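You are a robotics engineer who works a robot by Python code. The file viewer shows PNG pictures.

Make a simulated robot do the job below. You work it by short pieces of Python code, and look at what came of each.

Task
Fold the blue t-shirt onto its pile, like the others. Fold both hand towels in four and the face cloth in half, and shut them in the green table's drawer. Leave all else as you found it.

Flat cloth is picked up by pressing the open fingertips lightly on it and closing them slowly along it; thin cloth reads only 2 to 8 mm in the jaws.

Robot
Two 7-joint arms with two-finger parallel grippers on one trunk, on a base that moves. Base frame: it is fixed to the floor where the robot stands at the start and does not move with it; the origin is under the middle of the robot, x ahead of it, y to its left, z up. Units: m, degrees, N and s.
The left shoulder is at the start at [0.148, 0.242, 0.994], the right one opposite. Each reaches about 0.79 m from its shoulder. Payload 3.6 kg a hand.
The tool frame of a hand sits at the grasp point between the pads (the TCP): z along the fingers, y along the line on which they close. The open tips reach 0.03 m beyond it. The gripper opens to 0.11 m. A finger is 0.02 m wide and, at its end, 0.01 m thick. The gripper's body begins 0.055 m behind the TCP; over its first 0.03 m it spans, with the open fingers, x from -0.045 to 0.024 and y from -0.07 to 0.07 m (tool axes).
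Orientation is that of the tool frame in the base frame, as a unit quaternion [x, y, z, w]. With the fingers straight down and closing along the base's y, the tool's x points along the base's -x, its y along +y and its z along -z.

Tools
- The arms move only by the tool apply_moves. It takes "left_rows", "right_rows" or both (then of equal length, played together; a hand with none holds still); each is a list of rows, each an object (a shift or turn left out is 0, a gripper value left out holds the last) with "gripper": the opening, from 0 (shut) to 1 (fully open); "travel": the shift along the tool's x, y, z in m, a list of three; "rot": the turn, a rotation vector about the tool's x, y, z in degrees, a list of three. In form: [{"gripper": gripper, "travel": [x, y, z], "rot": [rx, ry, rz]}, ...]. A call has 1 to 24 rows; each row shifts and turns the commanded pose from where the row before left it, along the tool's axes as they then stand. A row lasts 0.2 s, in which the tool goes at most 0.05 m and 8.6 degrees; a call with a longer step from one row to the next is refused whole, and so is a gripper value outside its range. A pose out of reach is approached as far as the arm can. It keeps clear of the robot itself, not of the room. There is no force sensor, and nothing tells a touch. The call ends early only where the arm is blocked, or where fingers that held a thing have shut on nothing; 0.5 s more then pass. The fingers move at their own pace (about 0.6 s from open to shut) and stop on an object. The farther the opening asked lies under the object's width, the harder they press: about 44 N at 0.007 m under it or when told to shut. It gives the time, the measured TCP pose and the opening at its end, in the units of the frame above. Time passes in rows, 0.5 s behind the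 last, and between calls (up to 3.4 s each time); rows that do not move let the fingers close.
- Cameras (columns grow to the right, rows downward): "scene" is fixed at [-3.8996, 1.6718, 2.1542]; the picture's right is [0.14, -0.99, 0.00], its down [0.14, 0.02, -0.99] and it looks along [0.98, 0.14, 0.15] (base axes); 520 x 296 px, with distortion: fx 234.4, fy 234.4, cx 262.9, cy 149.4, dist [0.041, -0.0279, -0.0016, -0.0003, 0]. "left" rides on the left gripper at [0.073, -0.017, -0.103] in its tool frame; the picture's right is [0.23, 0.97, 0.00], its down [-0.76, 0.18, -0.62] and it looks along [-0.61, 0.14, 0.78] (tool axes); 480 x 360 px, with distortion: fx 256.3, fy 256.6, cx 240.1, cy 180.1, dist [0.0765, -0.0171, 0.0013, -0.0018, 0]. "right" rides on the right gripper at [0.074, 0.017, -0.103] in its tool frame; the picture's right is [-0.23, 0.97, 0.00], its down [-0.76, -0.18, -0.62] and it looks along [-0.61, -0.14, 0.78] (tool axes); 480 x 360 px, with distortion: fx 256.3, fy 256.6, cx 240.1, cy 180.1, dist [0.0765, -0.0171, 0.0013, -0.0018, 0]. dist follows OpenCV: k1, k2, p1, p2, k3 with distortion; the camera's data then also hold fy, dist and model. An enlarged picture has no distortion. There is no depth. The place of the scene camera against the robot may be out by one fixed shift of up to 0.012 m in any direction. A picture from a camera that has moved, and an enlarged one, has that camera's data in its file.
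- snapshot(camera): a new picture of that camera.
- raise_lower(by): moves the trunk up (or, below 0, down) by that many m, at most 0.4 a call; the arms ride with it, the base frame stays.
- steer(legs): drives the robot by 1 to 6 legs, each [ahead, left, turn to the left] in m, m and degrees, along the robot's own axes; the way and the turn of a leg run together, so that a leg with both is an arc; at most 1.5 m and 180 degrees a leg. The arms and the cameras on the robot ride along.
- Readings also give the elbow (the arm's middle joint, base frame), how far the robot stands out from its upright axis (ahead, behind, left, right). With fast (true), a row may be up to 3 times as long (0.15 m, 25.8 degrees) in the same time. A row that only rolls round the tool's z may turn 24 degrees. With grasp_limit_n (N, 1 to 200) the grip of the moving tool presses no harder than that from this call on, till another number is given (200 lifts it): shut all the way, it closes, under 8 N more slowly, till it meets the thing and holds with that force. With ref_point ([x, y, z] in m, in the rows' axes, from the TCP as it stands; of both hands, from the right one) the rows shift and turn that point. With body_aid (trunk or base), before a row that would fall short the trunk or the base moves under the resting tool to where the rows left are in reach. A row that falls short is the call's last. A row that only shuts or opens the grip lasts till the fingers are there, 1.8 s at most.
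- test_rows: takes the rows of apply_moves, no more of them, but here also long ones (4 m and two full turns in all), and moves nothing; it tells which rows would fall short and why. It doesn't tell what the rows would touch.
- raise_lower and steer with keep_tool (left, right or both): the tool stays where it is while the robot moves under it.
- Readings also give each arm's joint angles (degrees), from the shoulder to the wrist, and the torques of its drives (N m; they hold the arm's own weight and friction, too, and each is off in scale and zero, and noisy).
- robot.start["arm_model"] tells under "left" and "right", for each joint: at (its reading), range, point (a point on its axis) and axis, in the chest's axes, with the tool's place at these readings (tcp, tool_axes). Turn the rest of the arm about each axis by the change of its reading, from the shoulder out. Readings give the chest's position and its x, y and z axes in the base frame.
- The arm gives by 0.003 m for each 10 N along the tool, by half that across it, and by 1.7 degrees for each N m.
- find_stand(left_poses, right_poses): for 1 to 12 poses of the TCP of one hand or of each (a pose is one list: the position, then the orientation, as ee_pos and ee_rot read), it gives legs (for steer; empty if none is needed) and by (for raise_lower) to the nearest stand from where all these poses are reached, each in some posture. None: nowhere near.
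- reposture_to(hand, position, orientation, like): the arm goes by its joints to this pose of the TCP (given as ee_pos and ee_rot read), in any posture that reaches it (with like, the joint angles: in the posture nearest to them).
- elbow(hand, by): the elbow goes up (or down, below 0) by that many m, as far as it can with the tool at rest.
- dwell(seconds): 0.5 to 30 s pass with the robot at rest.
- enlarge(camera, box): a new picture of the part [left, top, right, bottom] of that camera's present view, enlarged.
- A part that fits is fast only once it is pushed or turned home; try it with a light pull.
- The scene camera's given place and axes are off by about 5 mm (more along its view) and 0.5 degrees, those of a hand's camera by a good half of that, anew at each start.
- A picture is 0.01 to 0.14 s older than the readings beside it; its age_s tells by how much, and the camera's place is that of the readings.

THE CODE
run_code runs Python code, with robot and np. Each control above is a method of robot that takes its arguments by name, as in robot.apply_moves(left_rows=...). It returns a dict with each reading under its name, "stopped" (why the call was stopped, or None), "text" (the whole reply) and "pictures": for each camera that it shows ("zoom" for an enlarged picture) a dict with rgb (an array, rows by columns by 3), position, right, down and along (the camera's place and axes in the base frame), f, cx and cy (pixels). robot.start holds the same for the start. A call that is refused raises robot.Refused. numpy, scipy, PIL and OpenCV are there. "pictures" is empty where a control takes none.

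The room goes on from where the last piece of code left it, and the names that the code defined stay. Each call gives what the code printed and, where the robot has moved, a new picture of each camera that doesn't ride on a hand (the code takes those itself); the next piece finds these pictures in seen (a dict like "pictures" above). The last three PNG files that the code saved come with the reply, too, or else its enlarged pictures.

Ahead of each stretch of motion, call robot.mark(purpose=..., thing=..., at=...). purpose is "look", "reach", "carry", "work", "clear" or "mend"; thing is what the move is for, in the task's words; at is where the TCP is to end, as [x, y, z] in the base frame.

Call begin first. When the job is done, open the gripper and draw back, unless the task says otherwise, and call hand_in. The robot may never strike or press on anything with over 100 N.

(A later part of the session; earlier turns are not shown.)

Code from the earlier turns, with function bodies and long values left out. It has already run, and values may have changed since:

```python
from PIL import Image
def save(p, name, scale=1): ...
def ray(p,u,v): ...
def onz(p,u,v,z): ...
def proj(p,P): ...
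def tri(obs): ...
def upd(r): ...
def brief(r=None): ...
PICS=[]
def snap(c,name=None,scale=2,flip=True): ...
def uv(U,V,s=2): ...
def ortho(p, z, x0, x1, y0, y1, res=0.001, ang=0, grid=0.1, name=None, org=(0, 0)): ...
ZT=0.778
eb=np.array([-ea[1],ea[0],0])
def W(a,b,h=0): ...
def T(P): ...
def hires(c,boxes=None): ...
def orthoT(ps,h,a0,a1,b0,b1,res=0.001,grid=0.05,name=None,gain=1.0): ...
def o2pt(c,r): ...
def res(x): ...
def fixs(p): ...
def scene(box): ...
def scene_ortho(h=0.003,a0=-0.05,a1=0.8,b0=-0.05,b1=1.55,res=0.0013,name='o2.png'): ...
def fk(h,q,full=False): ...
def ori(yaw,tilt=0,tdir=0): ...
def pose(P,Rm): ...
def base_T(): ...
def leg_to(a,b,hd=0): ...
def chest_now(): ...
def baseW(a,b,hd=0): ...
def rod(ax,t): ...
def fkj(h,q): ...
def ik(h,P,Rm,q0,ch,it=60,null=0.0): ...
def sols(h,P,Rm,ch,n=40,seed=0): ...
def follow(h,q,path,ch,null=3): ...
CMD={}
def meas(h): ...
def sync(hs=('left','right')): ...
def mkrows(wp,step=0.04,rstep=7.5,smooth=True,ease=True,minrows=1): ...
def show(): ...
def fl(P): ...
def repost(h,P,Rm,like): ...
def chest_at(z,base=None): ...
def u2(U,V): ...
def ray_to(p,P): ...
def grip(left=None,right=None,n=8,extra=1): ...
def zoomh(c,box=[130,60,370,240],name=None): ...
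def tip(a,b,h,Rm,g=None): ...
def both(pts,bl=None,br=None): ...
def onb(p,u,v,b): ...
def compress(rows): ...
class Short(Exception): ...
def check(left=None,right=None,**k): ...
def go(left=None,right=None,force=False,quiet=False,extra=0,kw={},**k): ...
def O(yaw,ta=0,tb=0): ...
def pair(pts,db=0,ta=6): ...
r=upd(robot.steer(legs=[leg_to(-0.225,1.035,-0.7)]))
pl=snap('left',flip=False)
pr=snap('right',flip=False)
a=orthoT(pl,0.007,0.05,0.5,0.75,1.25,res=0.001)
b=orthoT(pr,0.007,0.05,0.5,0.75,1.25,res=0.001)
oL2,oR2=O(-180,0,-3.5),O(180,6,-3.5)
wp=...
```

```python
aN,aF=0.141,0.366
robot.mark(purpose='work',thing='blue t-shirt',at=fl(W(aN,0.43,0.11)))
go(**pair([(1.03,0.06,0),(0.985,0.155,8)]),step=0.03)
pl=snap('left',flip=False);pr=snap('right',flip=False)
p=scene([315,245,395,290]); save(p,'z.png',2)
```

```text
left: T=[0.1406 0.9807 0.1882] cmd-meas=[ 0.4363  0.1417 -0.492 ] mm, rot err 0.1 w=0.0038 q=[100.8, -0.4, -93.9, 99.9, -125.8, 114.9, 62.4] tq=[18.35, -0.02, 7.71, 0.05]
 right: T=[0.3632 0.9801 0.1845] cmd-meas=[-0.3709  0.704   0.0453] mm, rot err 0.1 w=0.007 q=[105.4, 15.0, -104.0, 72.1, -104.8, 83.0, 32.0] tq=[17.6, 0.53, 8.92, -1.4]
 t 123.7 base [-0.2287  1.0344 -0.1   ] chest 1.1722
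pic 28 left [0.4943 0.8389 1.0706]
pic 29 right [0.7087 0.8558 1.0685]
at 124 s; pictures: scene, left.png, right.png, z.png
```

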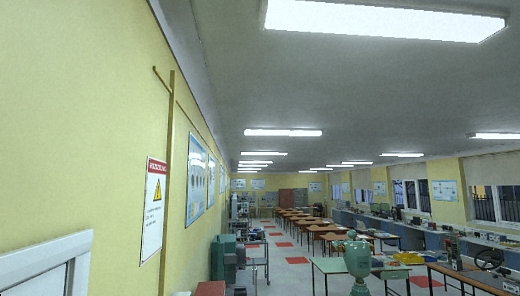

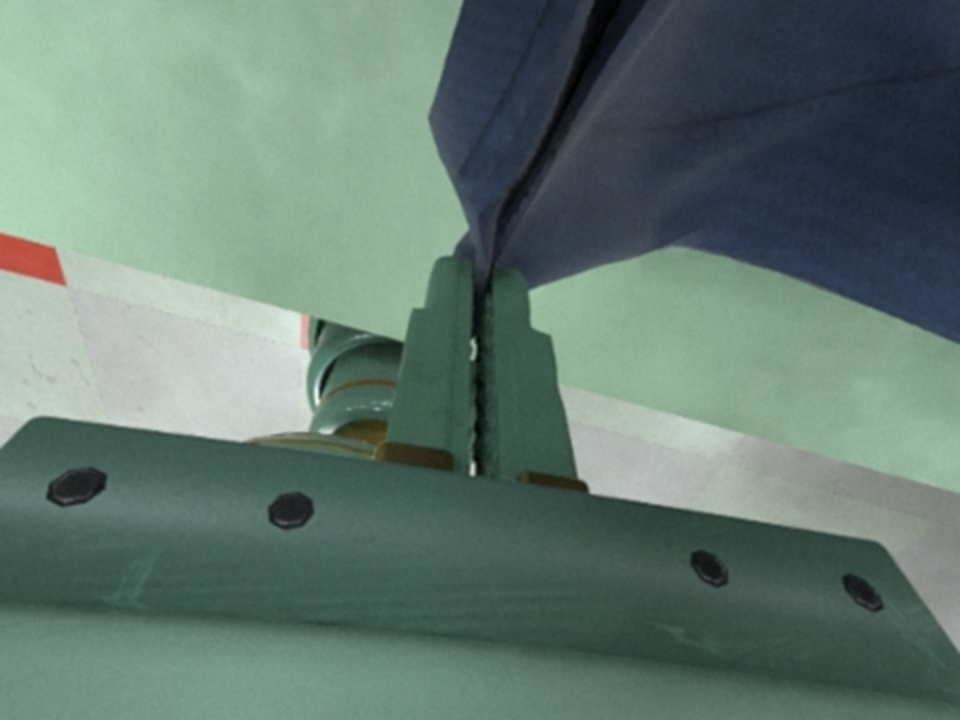

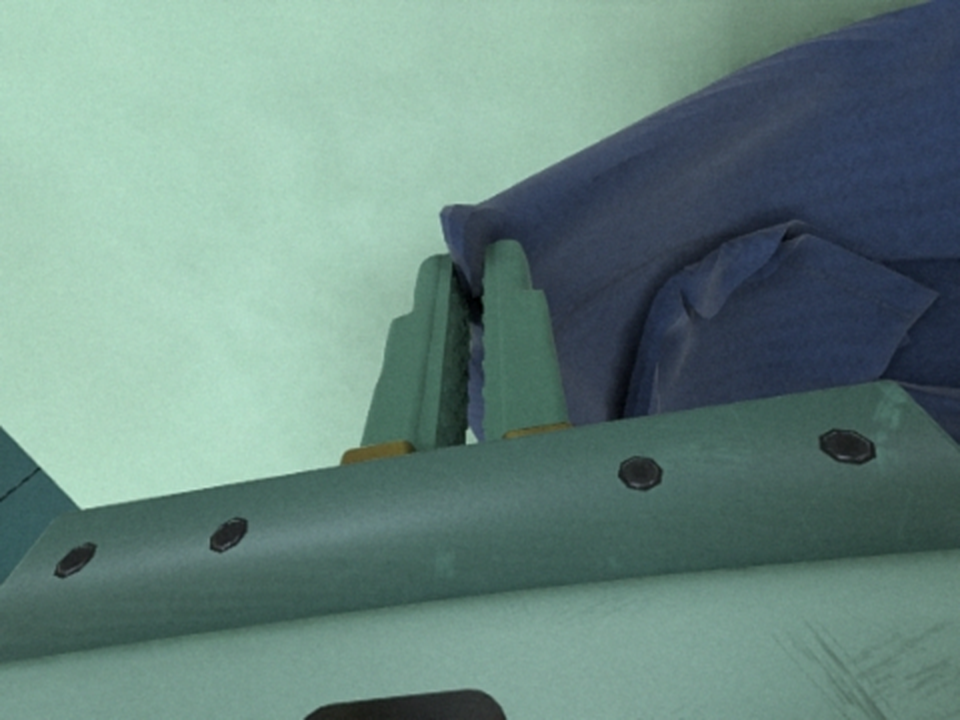

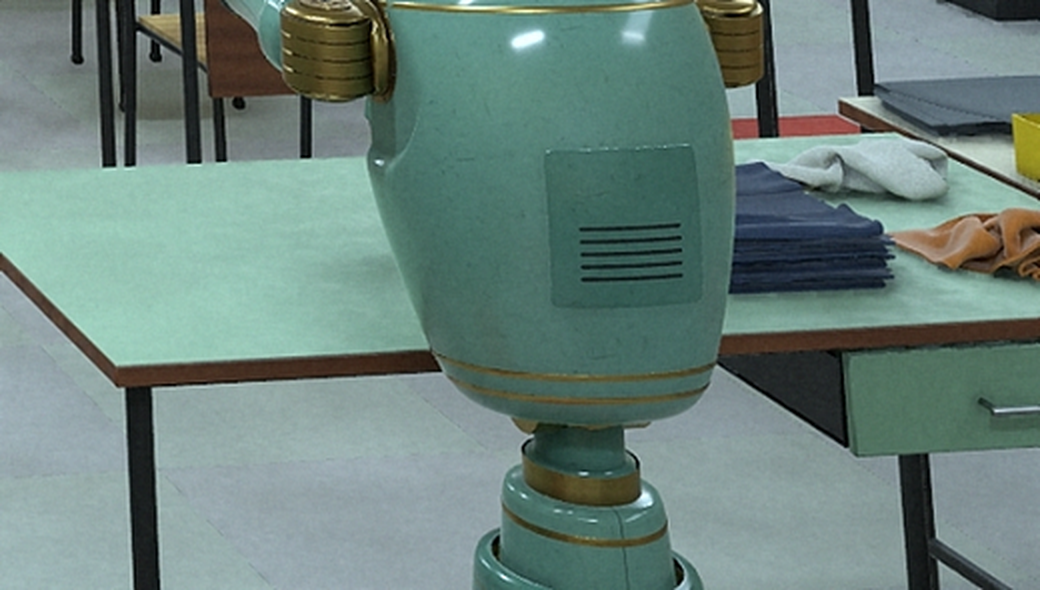

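```python
r=upd(robot.steer(legs=[leg_to(-0.2287,0.555,-0.1)])); print(r['stopped']); sync(); show()
pl=snap('left',flip=False);pr=snap('right',flip=False)
p=scene([335,255,385,283]); save(p,'z.png',2)
```

```text
None
 left: T=[0.1404 0.5094 0.1883] cmd-meas=[0. 0. 0.] mm, rot err 0.0 w=0.0038 q=[100.8, -0.3, -94.0, 99.9, -125.8, 114.9, 62.4] tq=[18.53, -1.07, 7.74, -0.91]
 right: T=[0.363  0.5107 0.1844] cmd-meas=[0. 0. 0.] mm, rot err 0.0 w=0.007 q=[105.4, 14.9, -104.0, 72.2, -104.8, 83.0, 32.1] tq=[16.98, 1.02, 8.82, -1.42]
 t 127.4 base [-0.2244  0.5598 -0.1   ] chest 1.172
pic 30 left [0.61   0.3825 1.0702]
pic 31 right [0.8239 0.4006 1.0686]
at 127 s; pictures: scene, left.png, right.png, z.png
```

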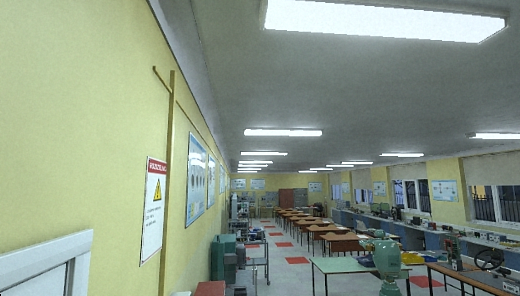

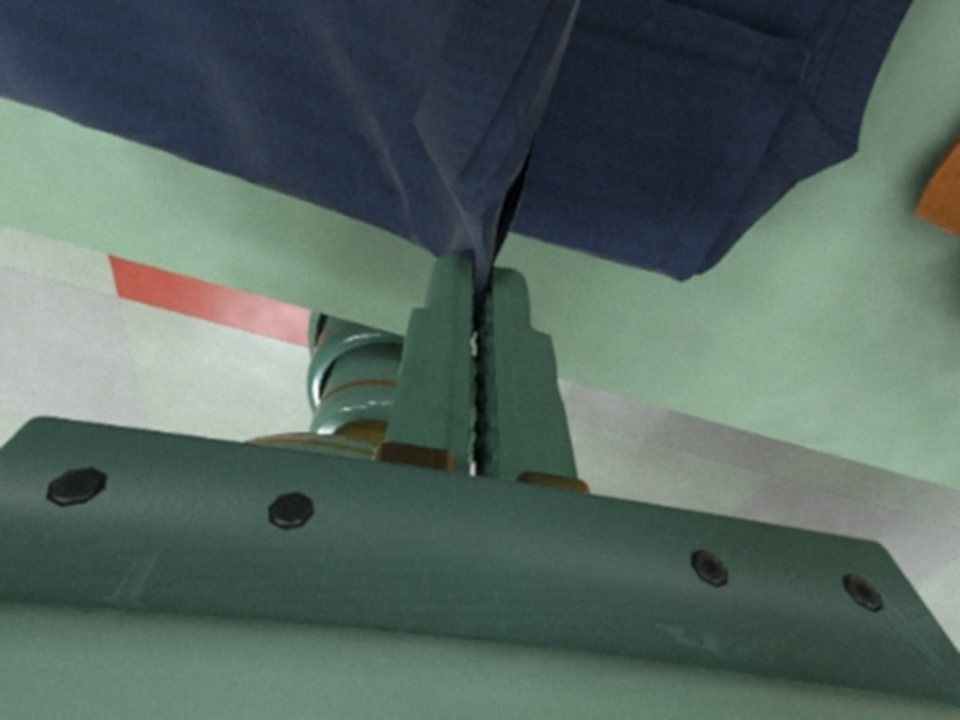

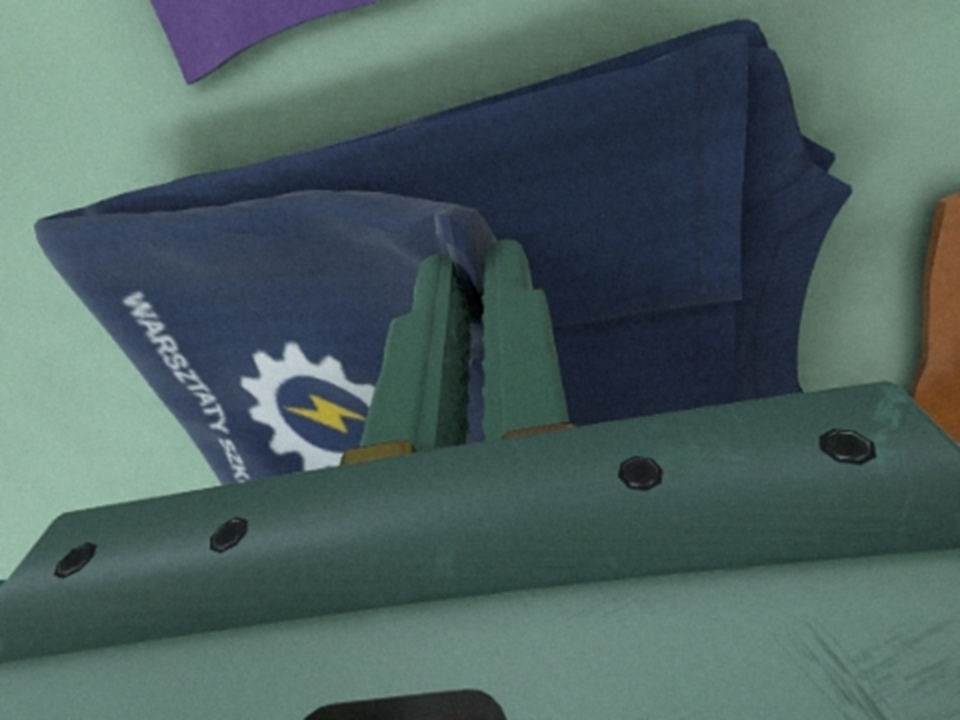

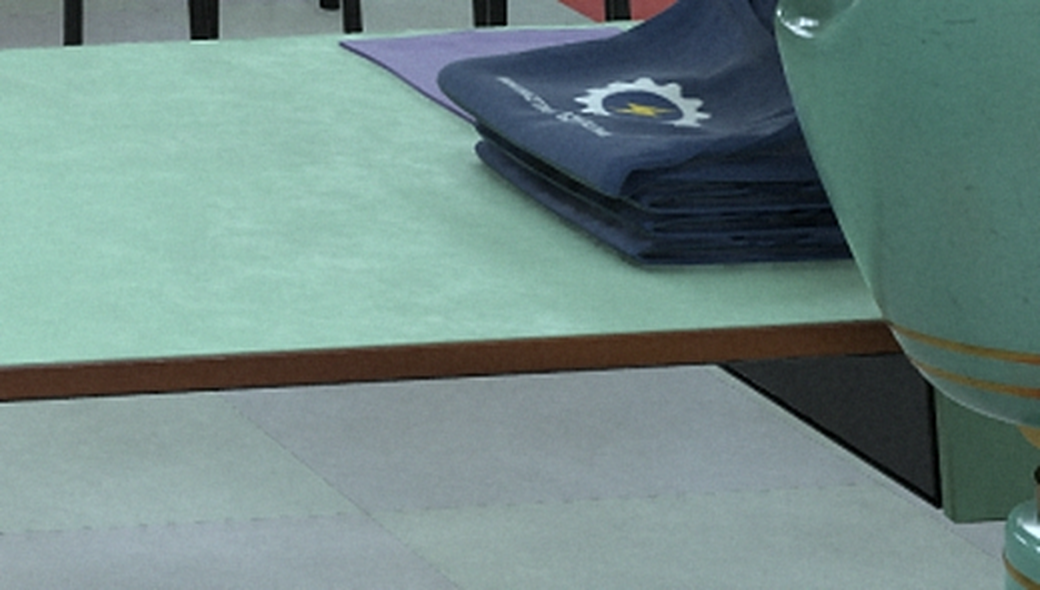

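```python
go(**pair([(0.465,0.115,15),(0.437,0.078,19)]),step=0.02)
robot.mark(purpose='clear',thing='blue t-shirt',at=fl(W(aN,0.42,0.2)))
grip(0.27,0.27,n=1,extra=0)
go(**pair([(0.415,0.074,13),(0.392,0.078,6),(0.388,0.11,3),(0.43,0.19,0)]),step=0.025)
pl=snap('left',flip=False);pr=snap('right',flip=False)
p=scene([335,255,385,283]); save(p,'z.png',2)
```

```text
left: T=[0.141  0.4278 0.1097] cmd-meas=[-0.045  -0.5381 -0.3344] mm, rot err 0.2 w=0.004 q=[88.4, -23.5, -99.1, 66.7, -140.9, 125.3, 47.5] tq=[16.8, -2.75, 6.62, 1.42]
 right: T=[0.3622 0.4285 0.1069] cmd-meas=[ 0.6721 -1.2592 -0.6898] mm, rot err 0.2 w=0.0074 q=[93.1, 31.2, -99.8, 77.5, -101.5, 68.4, 25.5] tq=[16.34, 1.23, 9.0, -0.54]
 t 129.2 base [-0.2245  0.5601 -0.1   ] chest 1.1719
 left: T=[0.1408 0.4275 0.1092] cmd-meas=[ 0.2225 -0.2963  0.1656] mm, rot err 0.2 w=0.0301 q=[88.4, -23.4, -99.1, 66.8, -140.9, 125.3, 47.6] tq=[17.22, -2.92, 6.72, 0.29]
 right: T=[0.362  0.4274 0.106 ] cmd-meas=[ 0.8695 -0.0713  0.2102] mm, rot err 0.2 w=0.0294 q=[93.0, 31.3, -99.8, 77.6, -101.5, 68.3, 25.5] tq=[16.77, -0.12, 8.95, 0.54]
 t 129.8 base [-0.2245  0.56   -0.1   ] chest 1.1719
 left: T=[0.141  0.4313 0.223 ] cmd-meas=[-0.0065 -1.2879  0.    ] mm, rot err 0.3 w=0.0301 q=[96.0, -10.3, -83.2, 88.2, -134.8, 120.4, 57.0] tq=[18.48, -1.6, 7.53, -0.07]
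 right: T=[0.3631 0.4314 0.22  ] cmd-meas=[-0.2577 -1.4049 -0.1643] mm, rot err 0.1 w=0.0294 q=[112.2, 22.5, -108.0, 77.2, -107.2, 91.4, 25.5] tq=[15.81, 0.28, 8.96, -1.67]
 t 131.9 base [-0.2245  0.56   -0.1   ] chest 1.1729
pic 32 left [0.6259 0.3204 1.1041]
pic 33 right [0.8399 0.338  1.1073]
at 132 s; pictures: scene, left.png, right.png, z.png
```

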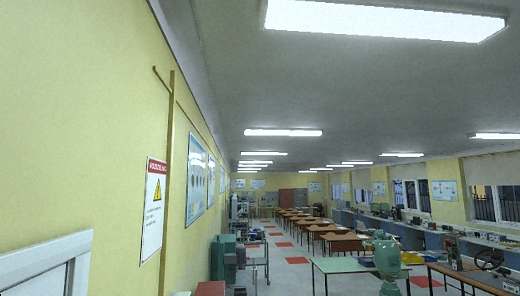

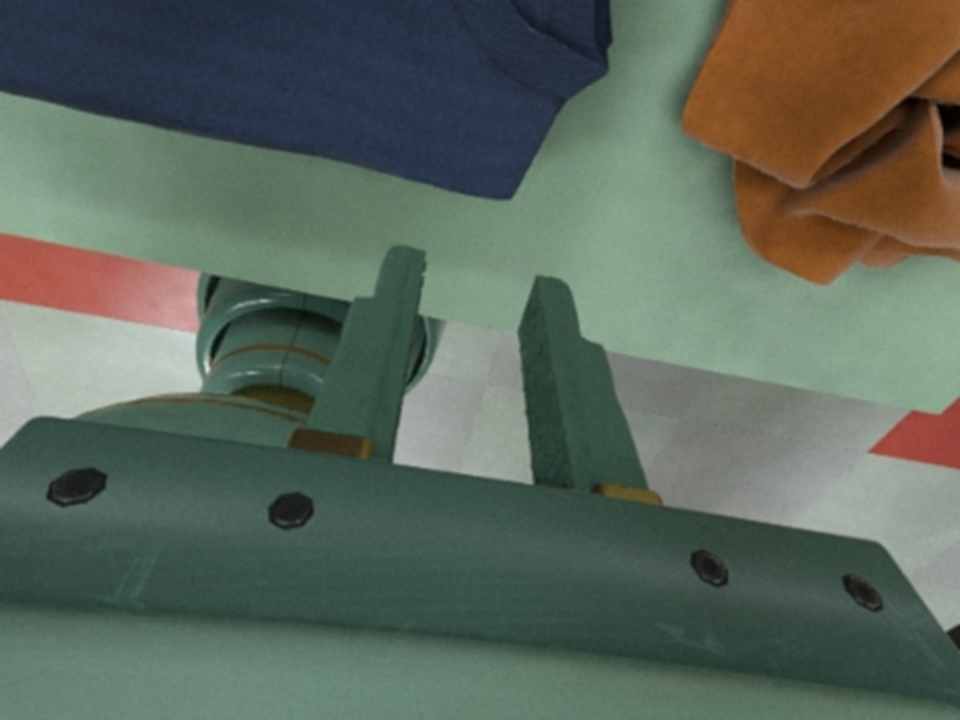

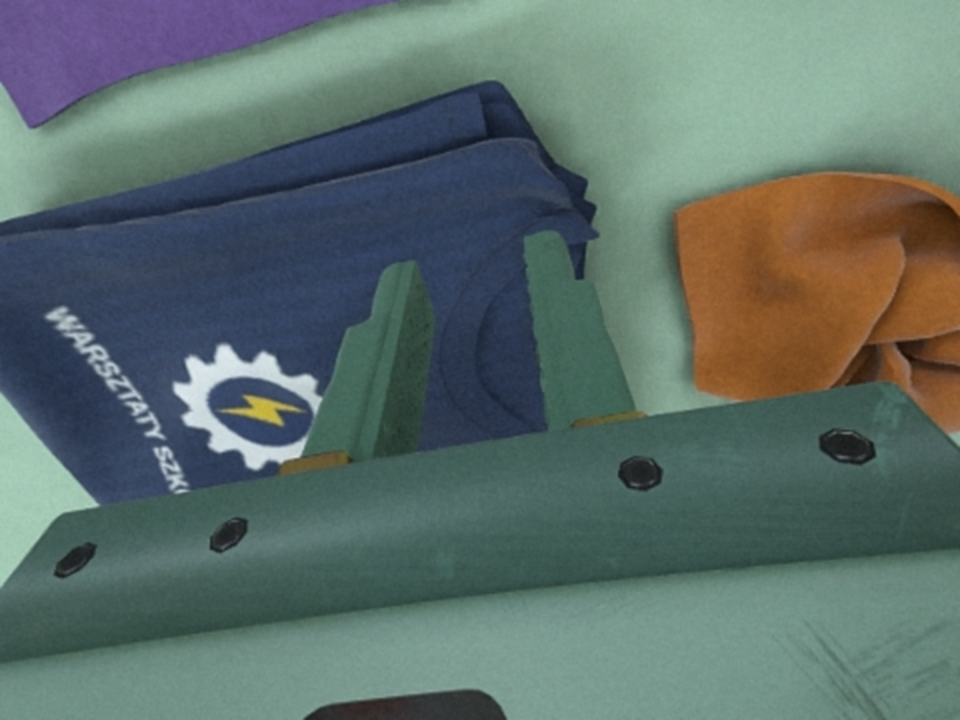

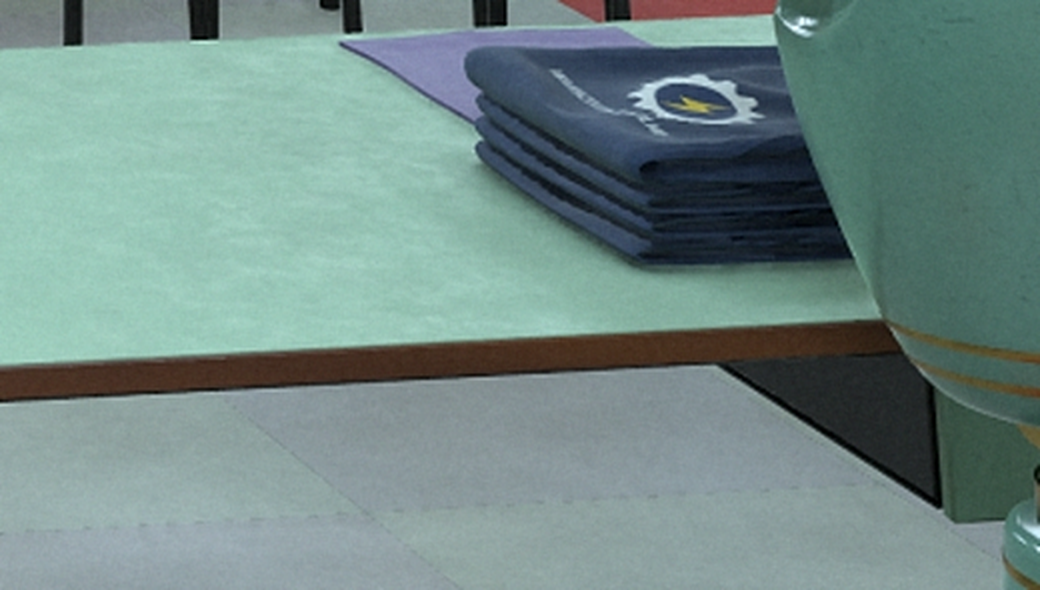

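```python
zr=zoomh('right',[300,60,480,195],'right.png'); zl=zoomh('left',[300,0,480,150],'left.png')
```

```text
at 132 s; pictures: right.png, left.png
```

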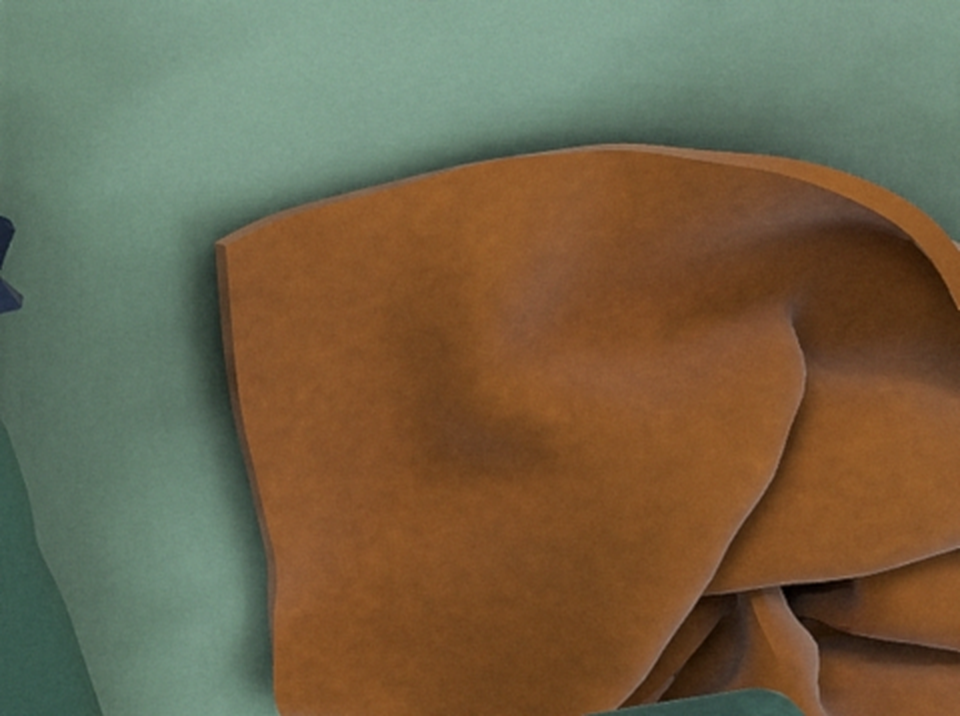

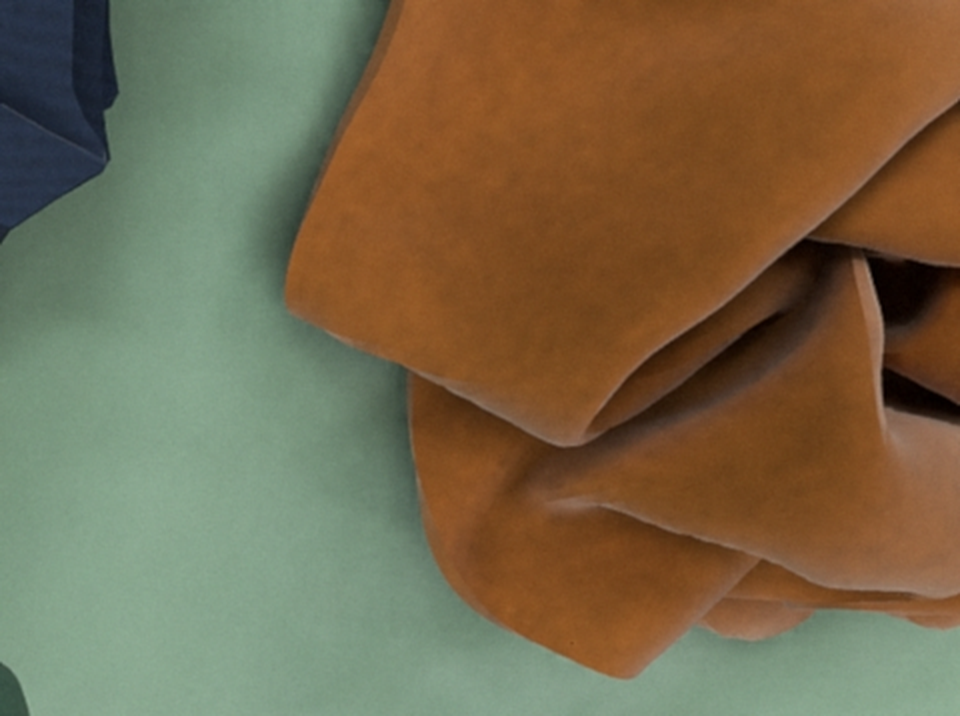

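```python
X,e=tri([(PICS[0],*uv(633,410)),(zr,*u2(222,244)),(PICS[25],*u2(904,165))]); print(T(X),e)
X,e=tri([(PICS[0],*uv(675,530)),(zl,*u2(287,303))]); print(T(X),e)
for h in (0.005,0.015): print([T(onz(zr,*u2(*p),ZT+h)) for p in[(222,244),(245,420),(275,620),(440,170)]])
```

```text
[0.3071 0.3258 0.0093] [0.000732269028088472, 0.0007006942070430532, 0.0006918633469245789]
[0.1607 0.3177 0.0136] [0.0011587122526872085, 0.0011587122526872835]
[array([0.3048, 0.3242, 0.005 ]), array([0.2584, 0.32  , 0.005 ]), array([0.1964, 0.3134, 0.005 ]), array([0.3111, 0.2759, 0.005 ])]
[array([0.3085, 0.3269, 0.015 ]), array([0.2635, 0.3229, 0.015 ]), array([0.2035, 0.3165, 0.015 ]), array([0.3147, 0.2802, 0.015 ])]
at 132 s; pictures: none, as the robot has not moved
```

```python
robot.mark(purpose='reach',thing='orange hand towel',at=fl(W(0.288,0.311,0.03)))
oR2=O(180,0,-2)
wp=dict(left=[tip(0.15,0.62,0.22,O(-150),0.4),tip(0.17,0.78,0.24,O(-115),0.5),tip(0.18,0.83,0.25,O(-100),0.5),tip(0.18,0.85,0.25,O(-90),0.5)],
        right=[tip(0.31,0.335,0.15,O(180,2,0),0.43),tip(0.289,0.311,0.07,oR2),tip(0.289,0.311,0.025,oR2),tip(0.289,0.311,-0.001,oR2)])
go(**wp,step=0.035)
zoomh('right',[100,40,400,265])
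```

```text
left: T=[0.1792 0.8516 0.2799] cmd-meas=[ 0.8297 -1.5676  0.1   ] mm, rot err 0.2 w=0.0547 q=[89.9, 63.5, -63.0, 122.4, -136.0, 138.0, 96.5] tq=[14.04, 0.99, 7.23, -0.75]
 right: T=[0.289  0.3133 0.0316] cmd-meas=[ 0.0196 -1.2363 -2.6183] mm, rot err 0.1 w=0.0466 q=[95.1, 39.2, -115.9, 88.7, -115.2, 74.3, 31.0] tq=[13.16, 0.36, 6.92, 0.74]
 t 135.5 base [-0.2245  0.5601 -0.1   ] chest 1.1724
at 135 s; pictures: scene, right.png
```

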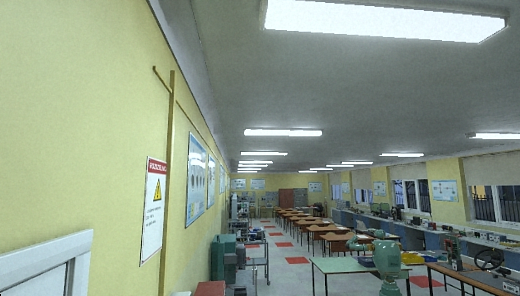

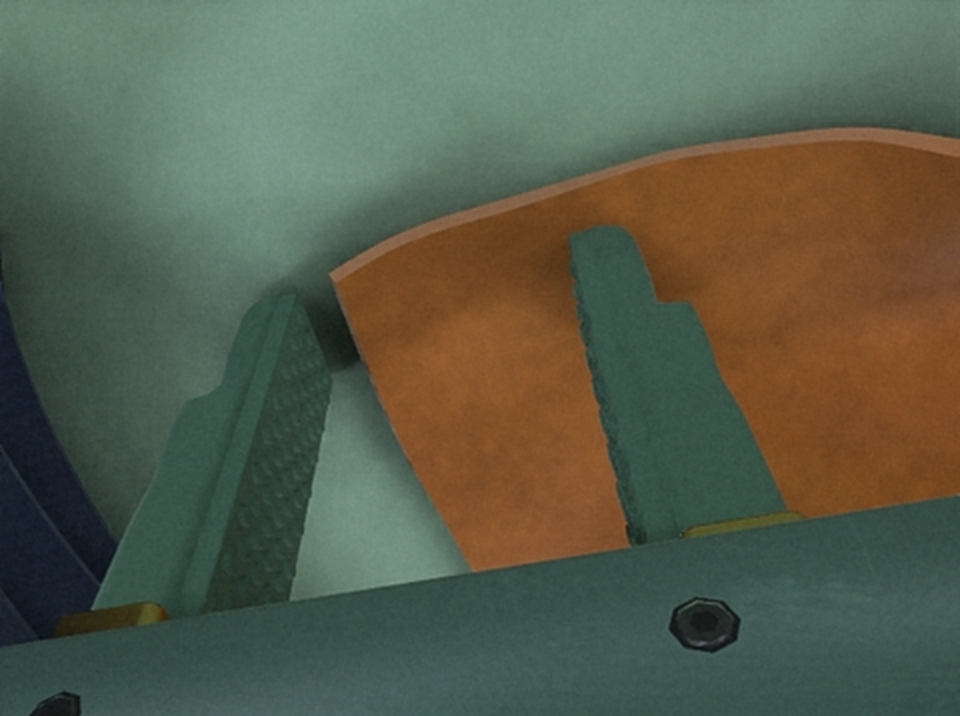

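```python
go(right=[(CMD['right'][0]-eb*0.012,None,0)],minrows=8,ease=False,extra=2)
zoomh('right',[100,40,400,265])
```

```text
left: T=[0.1789 0.8516 0.28  ] cmd-meas=[ 1.1205 -1.6411  0.    ] mm, rot err 0.2 w=0.0547 q=[90.0, 63.5, -63.0, 122.5, -136.0, 138.0, 96.5] tq=[14.54, 0.64, 6.64, -1.03]
 right: T=[0.2891 0.3028 0.0322] cmd-meas=[-0.1203 -2.7825 -3.2183] mm, rot err 0.4 w=0.0064 q=[95.3, 40.7, -116.0, 88.8, -115.0, 73.9, 29.6] tq=[11.18, 1.57, 5.95, -0.54]
 t 137.5 base [-0.2245  0.5601 -0.1   ] chest 1.1724
at 138 s; pictures: scene, right.png
```

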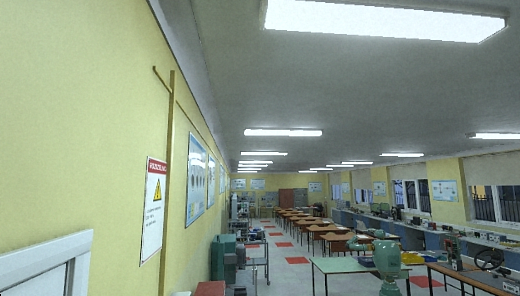

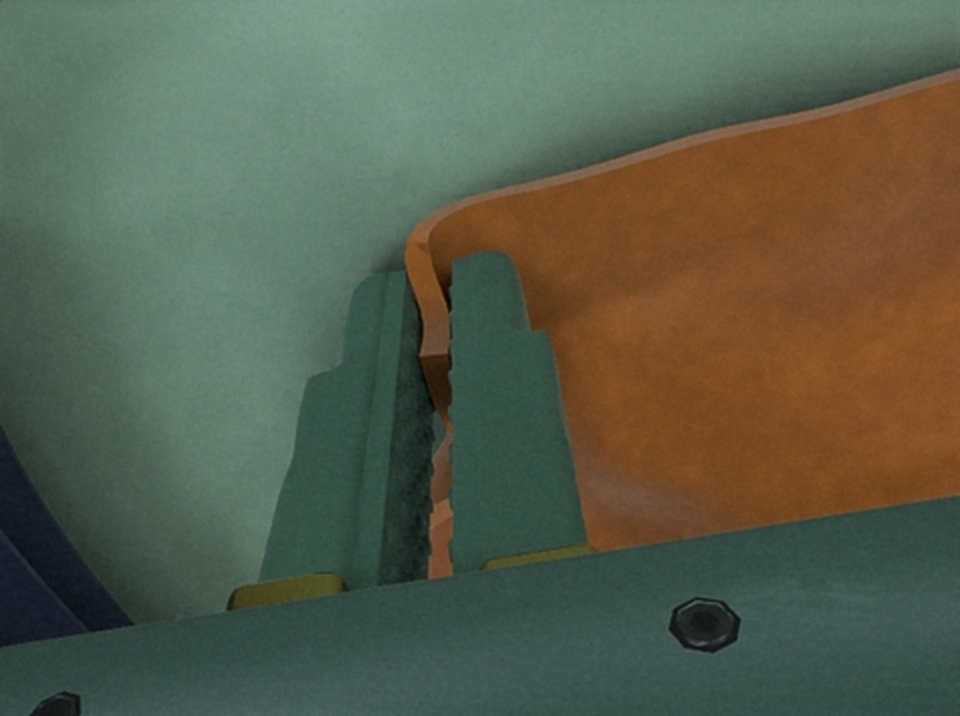

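```python
robot.mark(purpose='carry',thing='orange hand towel',at=fl(W(0.2,0.24,0.73)))
go(right=[tip(0.275,0.285,0.08,O(175)),tip(0.23,0.24,0.22,O(135,5)),tip(0.21,0.24,0.34,O(90,15))],step=0.04)
r=upd(robot.raise_lower(by=0.36)); print(r['stopped']); sync(); show()
pl=snap('left',flip=False);pr=snap('right',flip=False)
p=scene([345,222,435,296]); save(p,'z.png',2)
```

```text
left: T=[0.1794 0.8509 0.2801] cmd-meas=[ 0.5891 -0.8878 -0.1   ] mm, rot err 0.2 w=0.0547 q=[90.4, 63.5, -63.5, 122.4, -135.7, 137.6, 96.7] tq=[14.33, 0.48, 6.83, -0.84]
 right: T=[0.2021 0.2409 0.3692] cmd-meas=[ 0.1688 -0.8919 -0.2222] mm, rot err 0.2 w=0.0027 q=[135.0, 69.1, -98.9, 119.8, -117.9, 117.6, 101.0] tq=[8.93, -4.38, 8.01, -2.19]
 t 140.9 base [-0.2245  0.5601 -0.1   ] chest 1.1724
None
 left: T=[0.1802 0.8513 0.6395] cmd-meas=[0. 0. 0.] mm, rot err 0.0 w=0.0547 q=[87.8, 57.8, -72.6, 109.3, -134.9, 132.5, 93.2] tq=[17.59, -0.88, 7.18, -1.2]
 right: T=[0.2031 0.2413 0.7284] cmd-meas=[0. 0. 0.] mm, rot err 0.0 w=0.0027 q=[106.5, 62.0, -80.4, 107.7, -129.5, 124.7, 92.3] tq=[11.51, -2.1, 9.1, -0.74]
 t 145.8 base [-0.2245  0.5601 -0.1   ] chest 1.5305
pic 34 left [0.4586 0.7697 1.5204]
pic 35 right [0.6428 0.0337 1.601 ]
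at 147 s; pictures: scene, left.png, right.png, z.png
```

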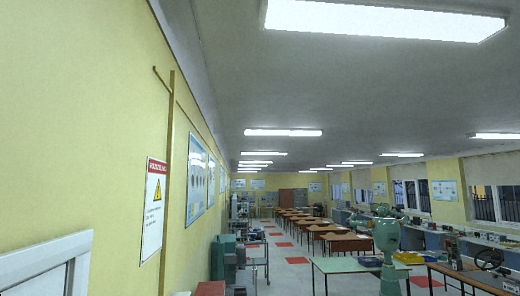

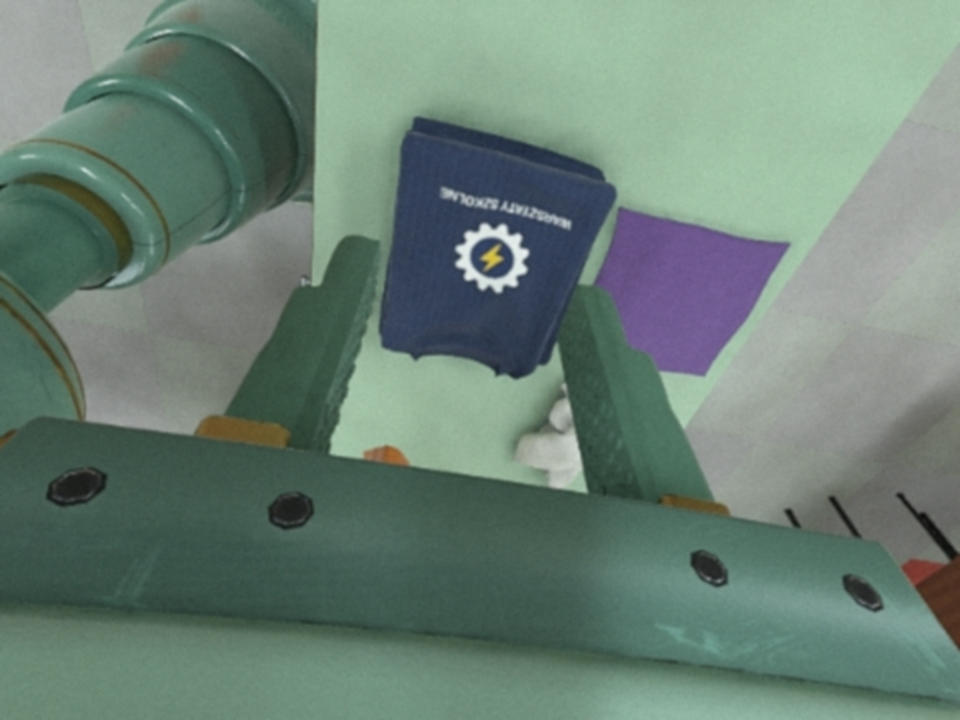

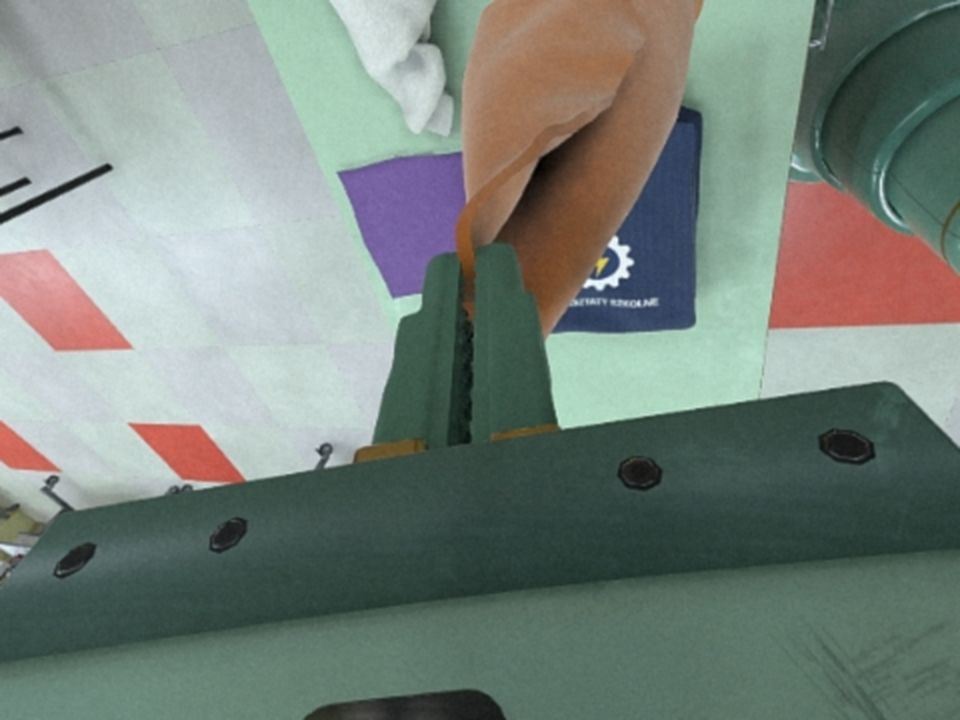

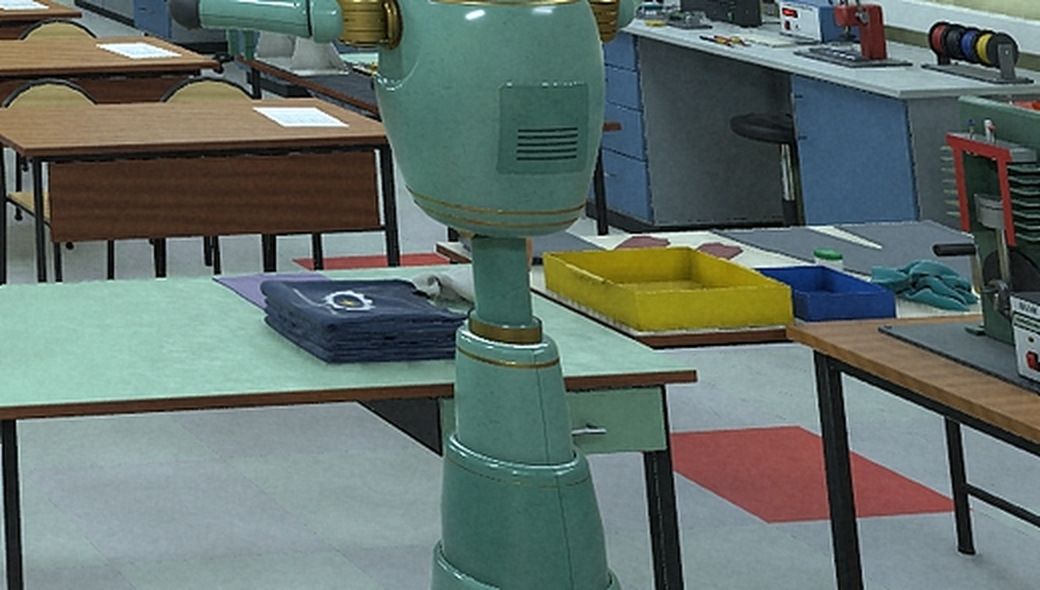

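```python
print(onb(pl,*u2(385,447),0.22),onb(pl,*u2(385,447),0.28))
HL=hires('left'); HL34=HL
a=orthoT(HL,0.08,0.0,0.5,0.3,0.85,res=0.001); b=orthoT(HL,0.003,0.3,0.8,0.3,0.85,res=0.001)
Image.fromarray(np.hstack([a,b])).save('o1.png')
zw1=zoomh('right',[150,0,250,75],'right.png')
p=scene([395,250,445,278]); save(p,'z.png',2)
```

```text
[0.1568 0.22   0.1279] [0.1572 0.28   0.1801]
at 148 s; pictures: o1.png, right.png, z.png
```

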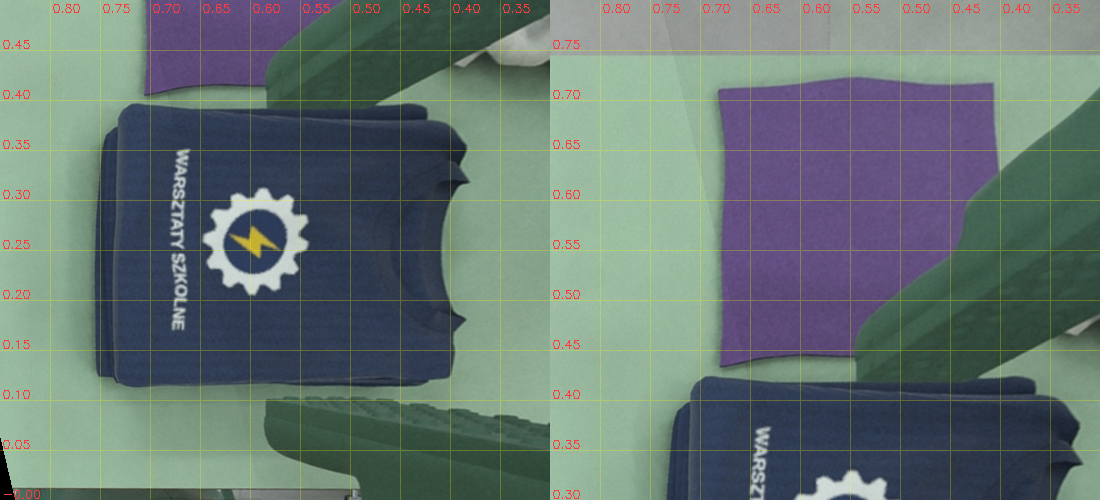

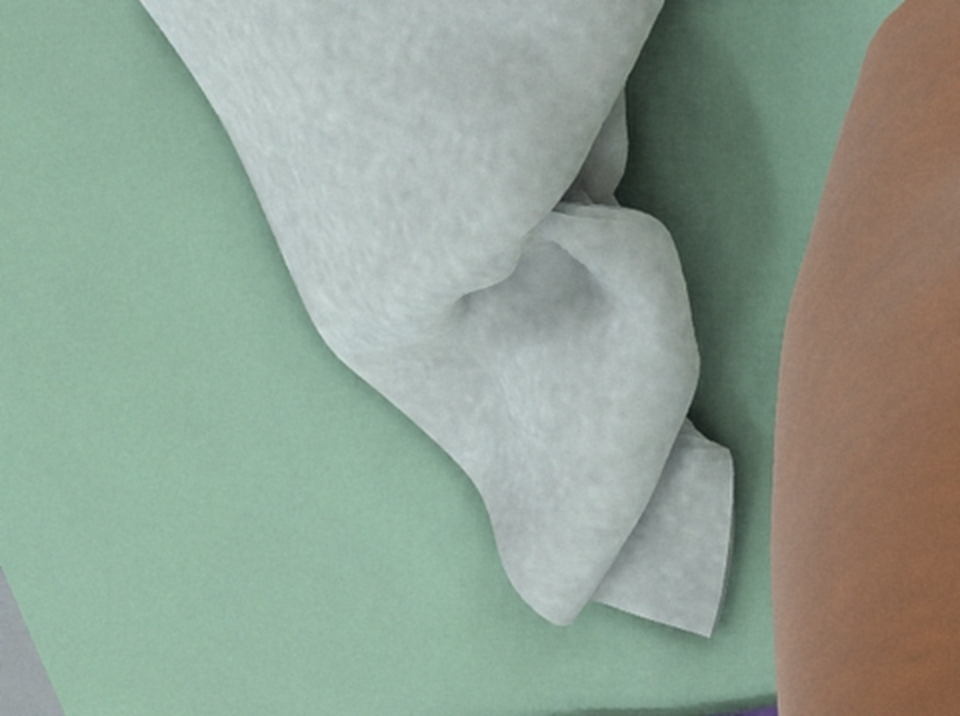

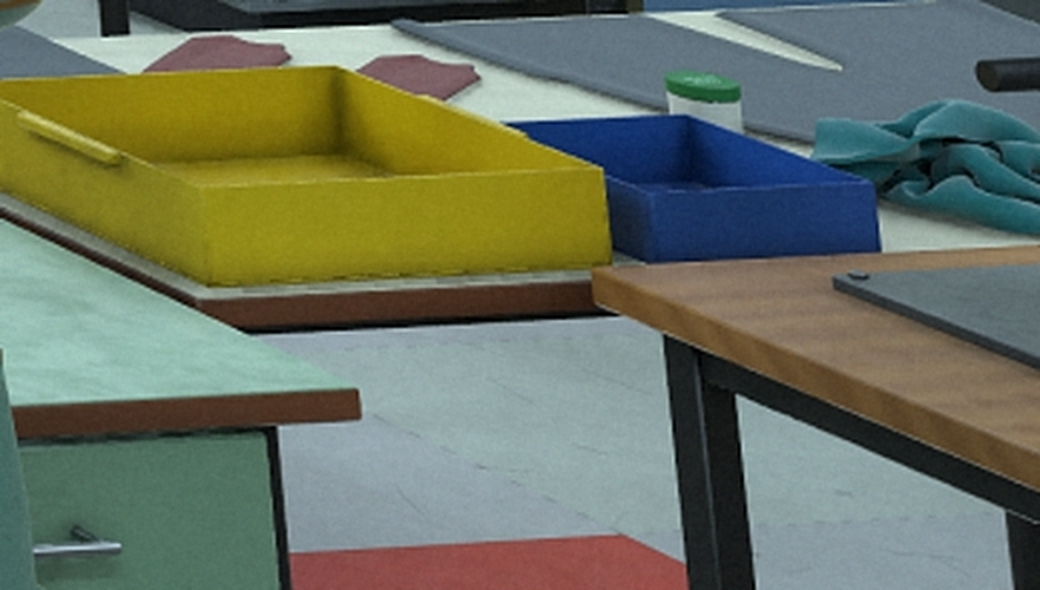

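```python
robot.mark(purpose='carry',thing='orange hand towel',at=fl(W(0.12,1.14,0.73)))
r=upd(robot.steer(legs=[leg_to(-0.32,1.10,0)])); print(r['stopped']); sync(); show()
robot.mark(purpose='reach',thing='orange hand towel',at=fl(W(0.12,1.25,0.45)))
wp=dict(left=[tip(0.09,1.43,0.57,O(-90,0,-20),0.6),tip(0.10,1.42,0.52,O(-90,0,-45),0.6)],right=[tip(0.125,0.96,0.70,O(90,12)),tip(0.13,1.13,0.70,O(90,10))])
print(check(**wp))
go(**wp,step=0.035)
pl=snap('left',flip=True);pr=snap('right',flip=False)
ps=scene([325,222,395,282]); save(ps,'z.png',2)
```

```text
None
 left: T=[0.0804 1.3997 0.6399] cmd-meas=[0. 0. 0.] mm, rot err 0.0 w=0.0547 q=[87.9, 57.7, -72.6, 109.3, -134.9, 132.6, 93.1] tq=[16.87, -0.27, 7.69, -1.0]
 right: T=[0.1057 0.7901 0.7289] cmd-meas=[0. 0. 0.] mm, rot err 0.0 w=0.0027 q=[106.6, 62.1, -80.4, 107.9, -129.5, 124.7, 92.3] tq=[11.17, -2.25, 8.91, -0.97]
 t 152.5 base [-0.3235  1.1089  0.3   ] chest 1.5306
every row is in reach
 left: T=[0.1001 1.4403 0.5416] cmd-meas=[-0.0639  0.953  -0.3868] mm, rot err 0.2 w=0.0658 q=[51.7, 67.5, -52.5, 88.8, -88.5, 94.6, 73.7] tq=[14.6, 5.93, 7.89, 1.91]
 right: T=[0.1243 1.1289 0.7297] cmd-meas=[ 0.4655  1.1049 -0.1558] mm, rot err 0.4 w=0.0027 q=[105.6, 5.4, -79.9, 78.8, -131.9, 126.5, 119.4] tq=[14.81, 1.83, 8.59, -1.25]
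 t 155.4 base [-0.3234  1.1087  0.3   ] chest 1.5305
pic 36 left [0.2247 1.3704 1.3406]
pic 37 right [0.3568 0.8776 1.6049]
at 156 s; pictures: scene, left.png, right.png, z.png
```

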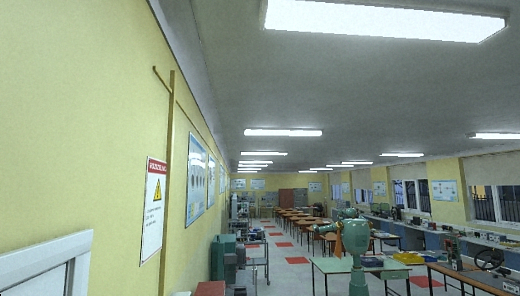

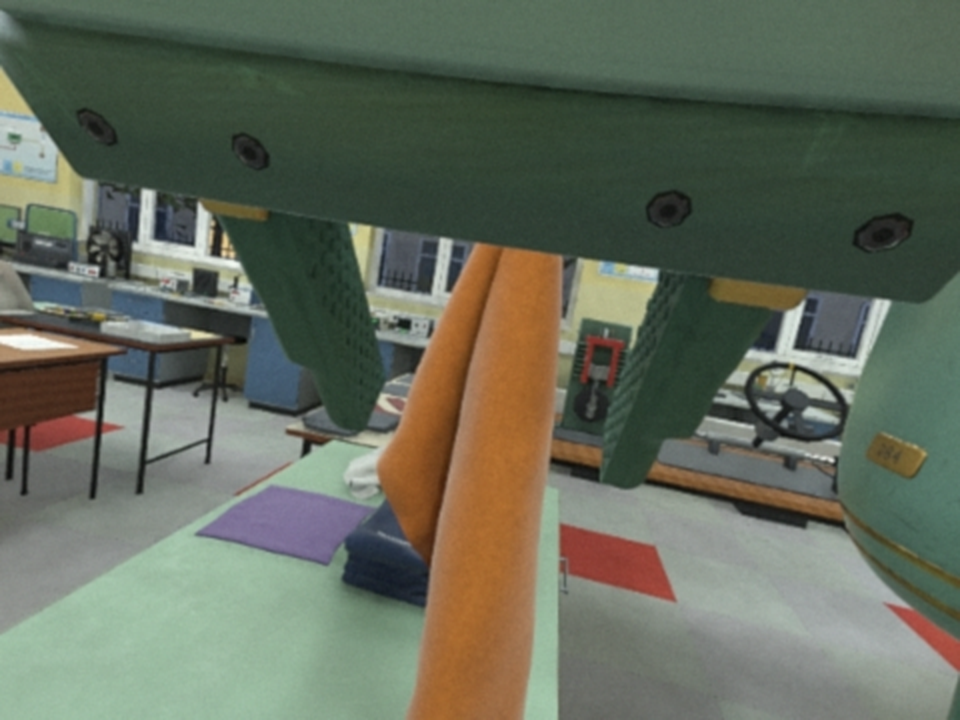

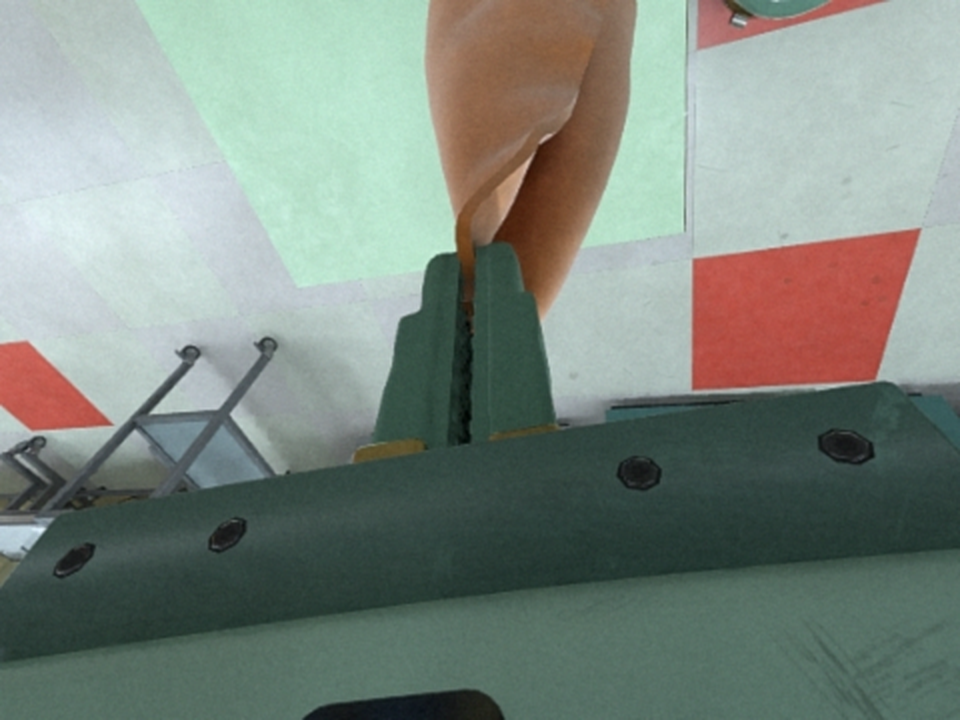

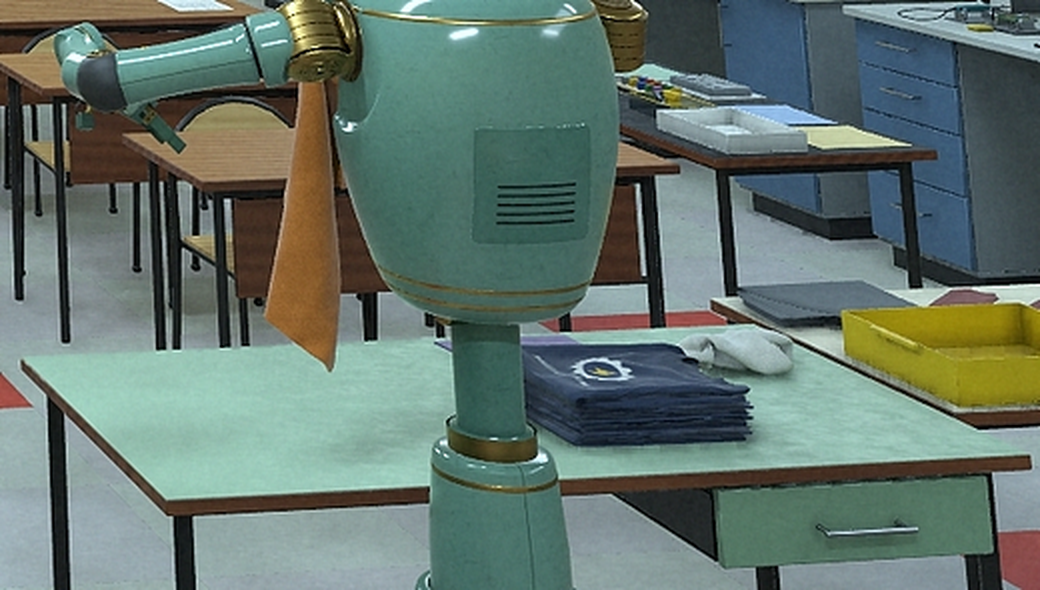

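```python
def zoomf(c,box,name,flip=True):
    p=robot.enlarge(camera=c,box=box)['pictures']['zoom']; im=Image.fromarray(p['rgb'])
    if flip: im=im.rotate(180)
    im.resize((im.width*2,im.height*2),Image.LANCZOS).save(name); return p
zl=zoomf('left',[150,0,350,250],'left.png'); print(zl['rgb'].shape)
ps=scene([335,230,360,265]); save(ps,'z.png',2); print(ps['rgb'].shape)
zr=zoomh('right',[180,0,360,135],'right.png')
```

```text
(358, 480, 3)
(295, 520, 3)
at 161 s; pictures: left.png, z.png, right.png
```

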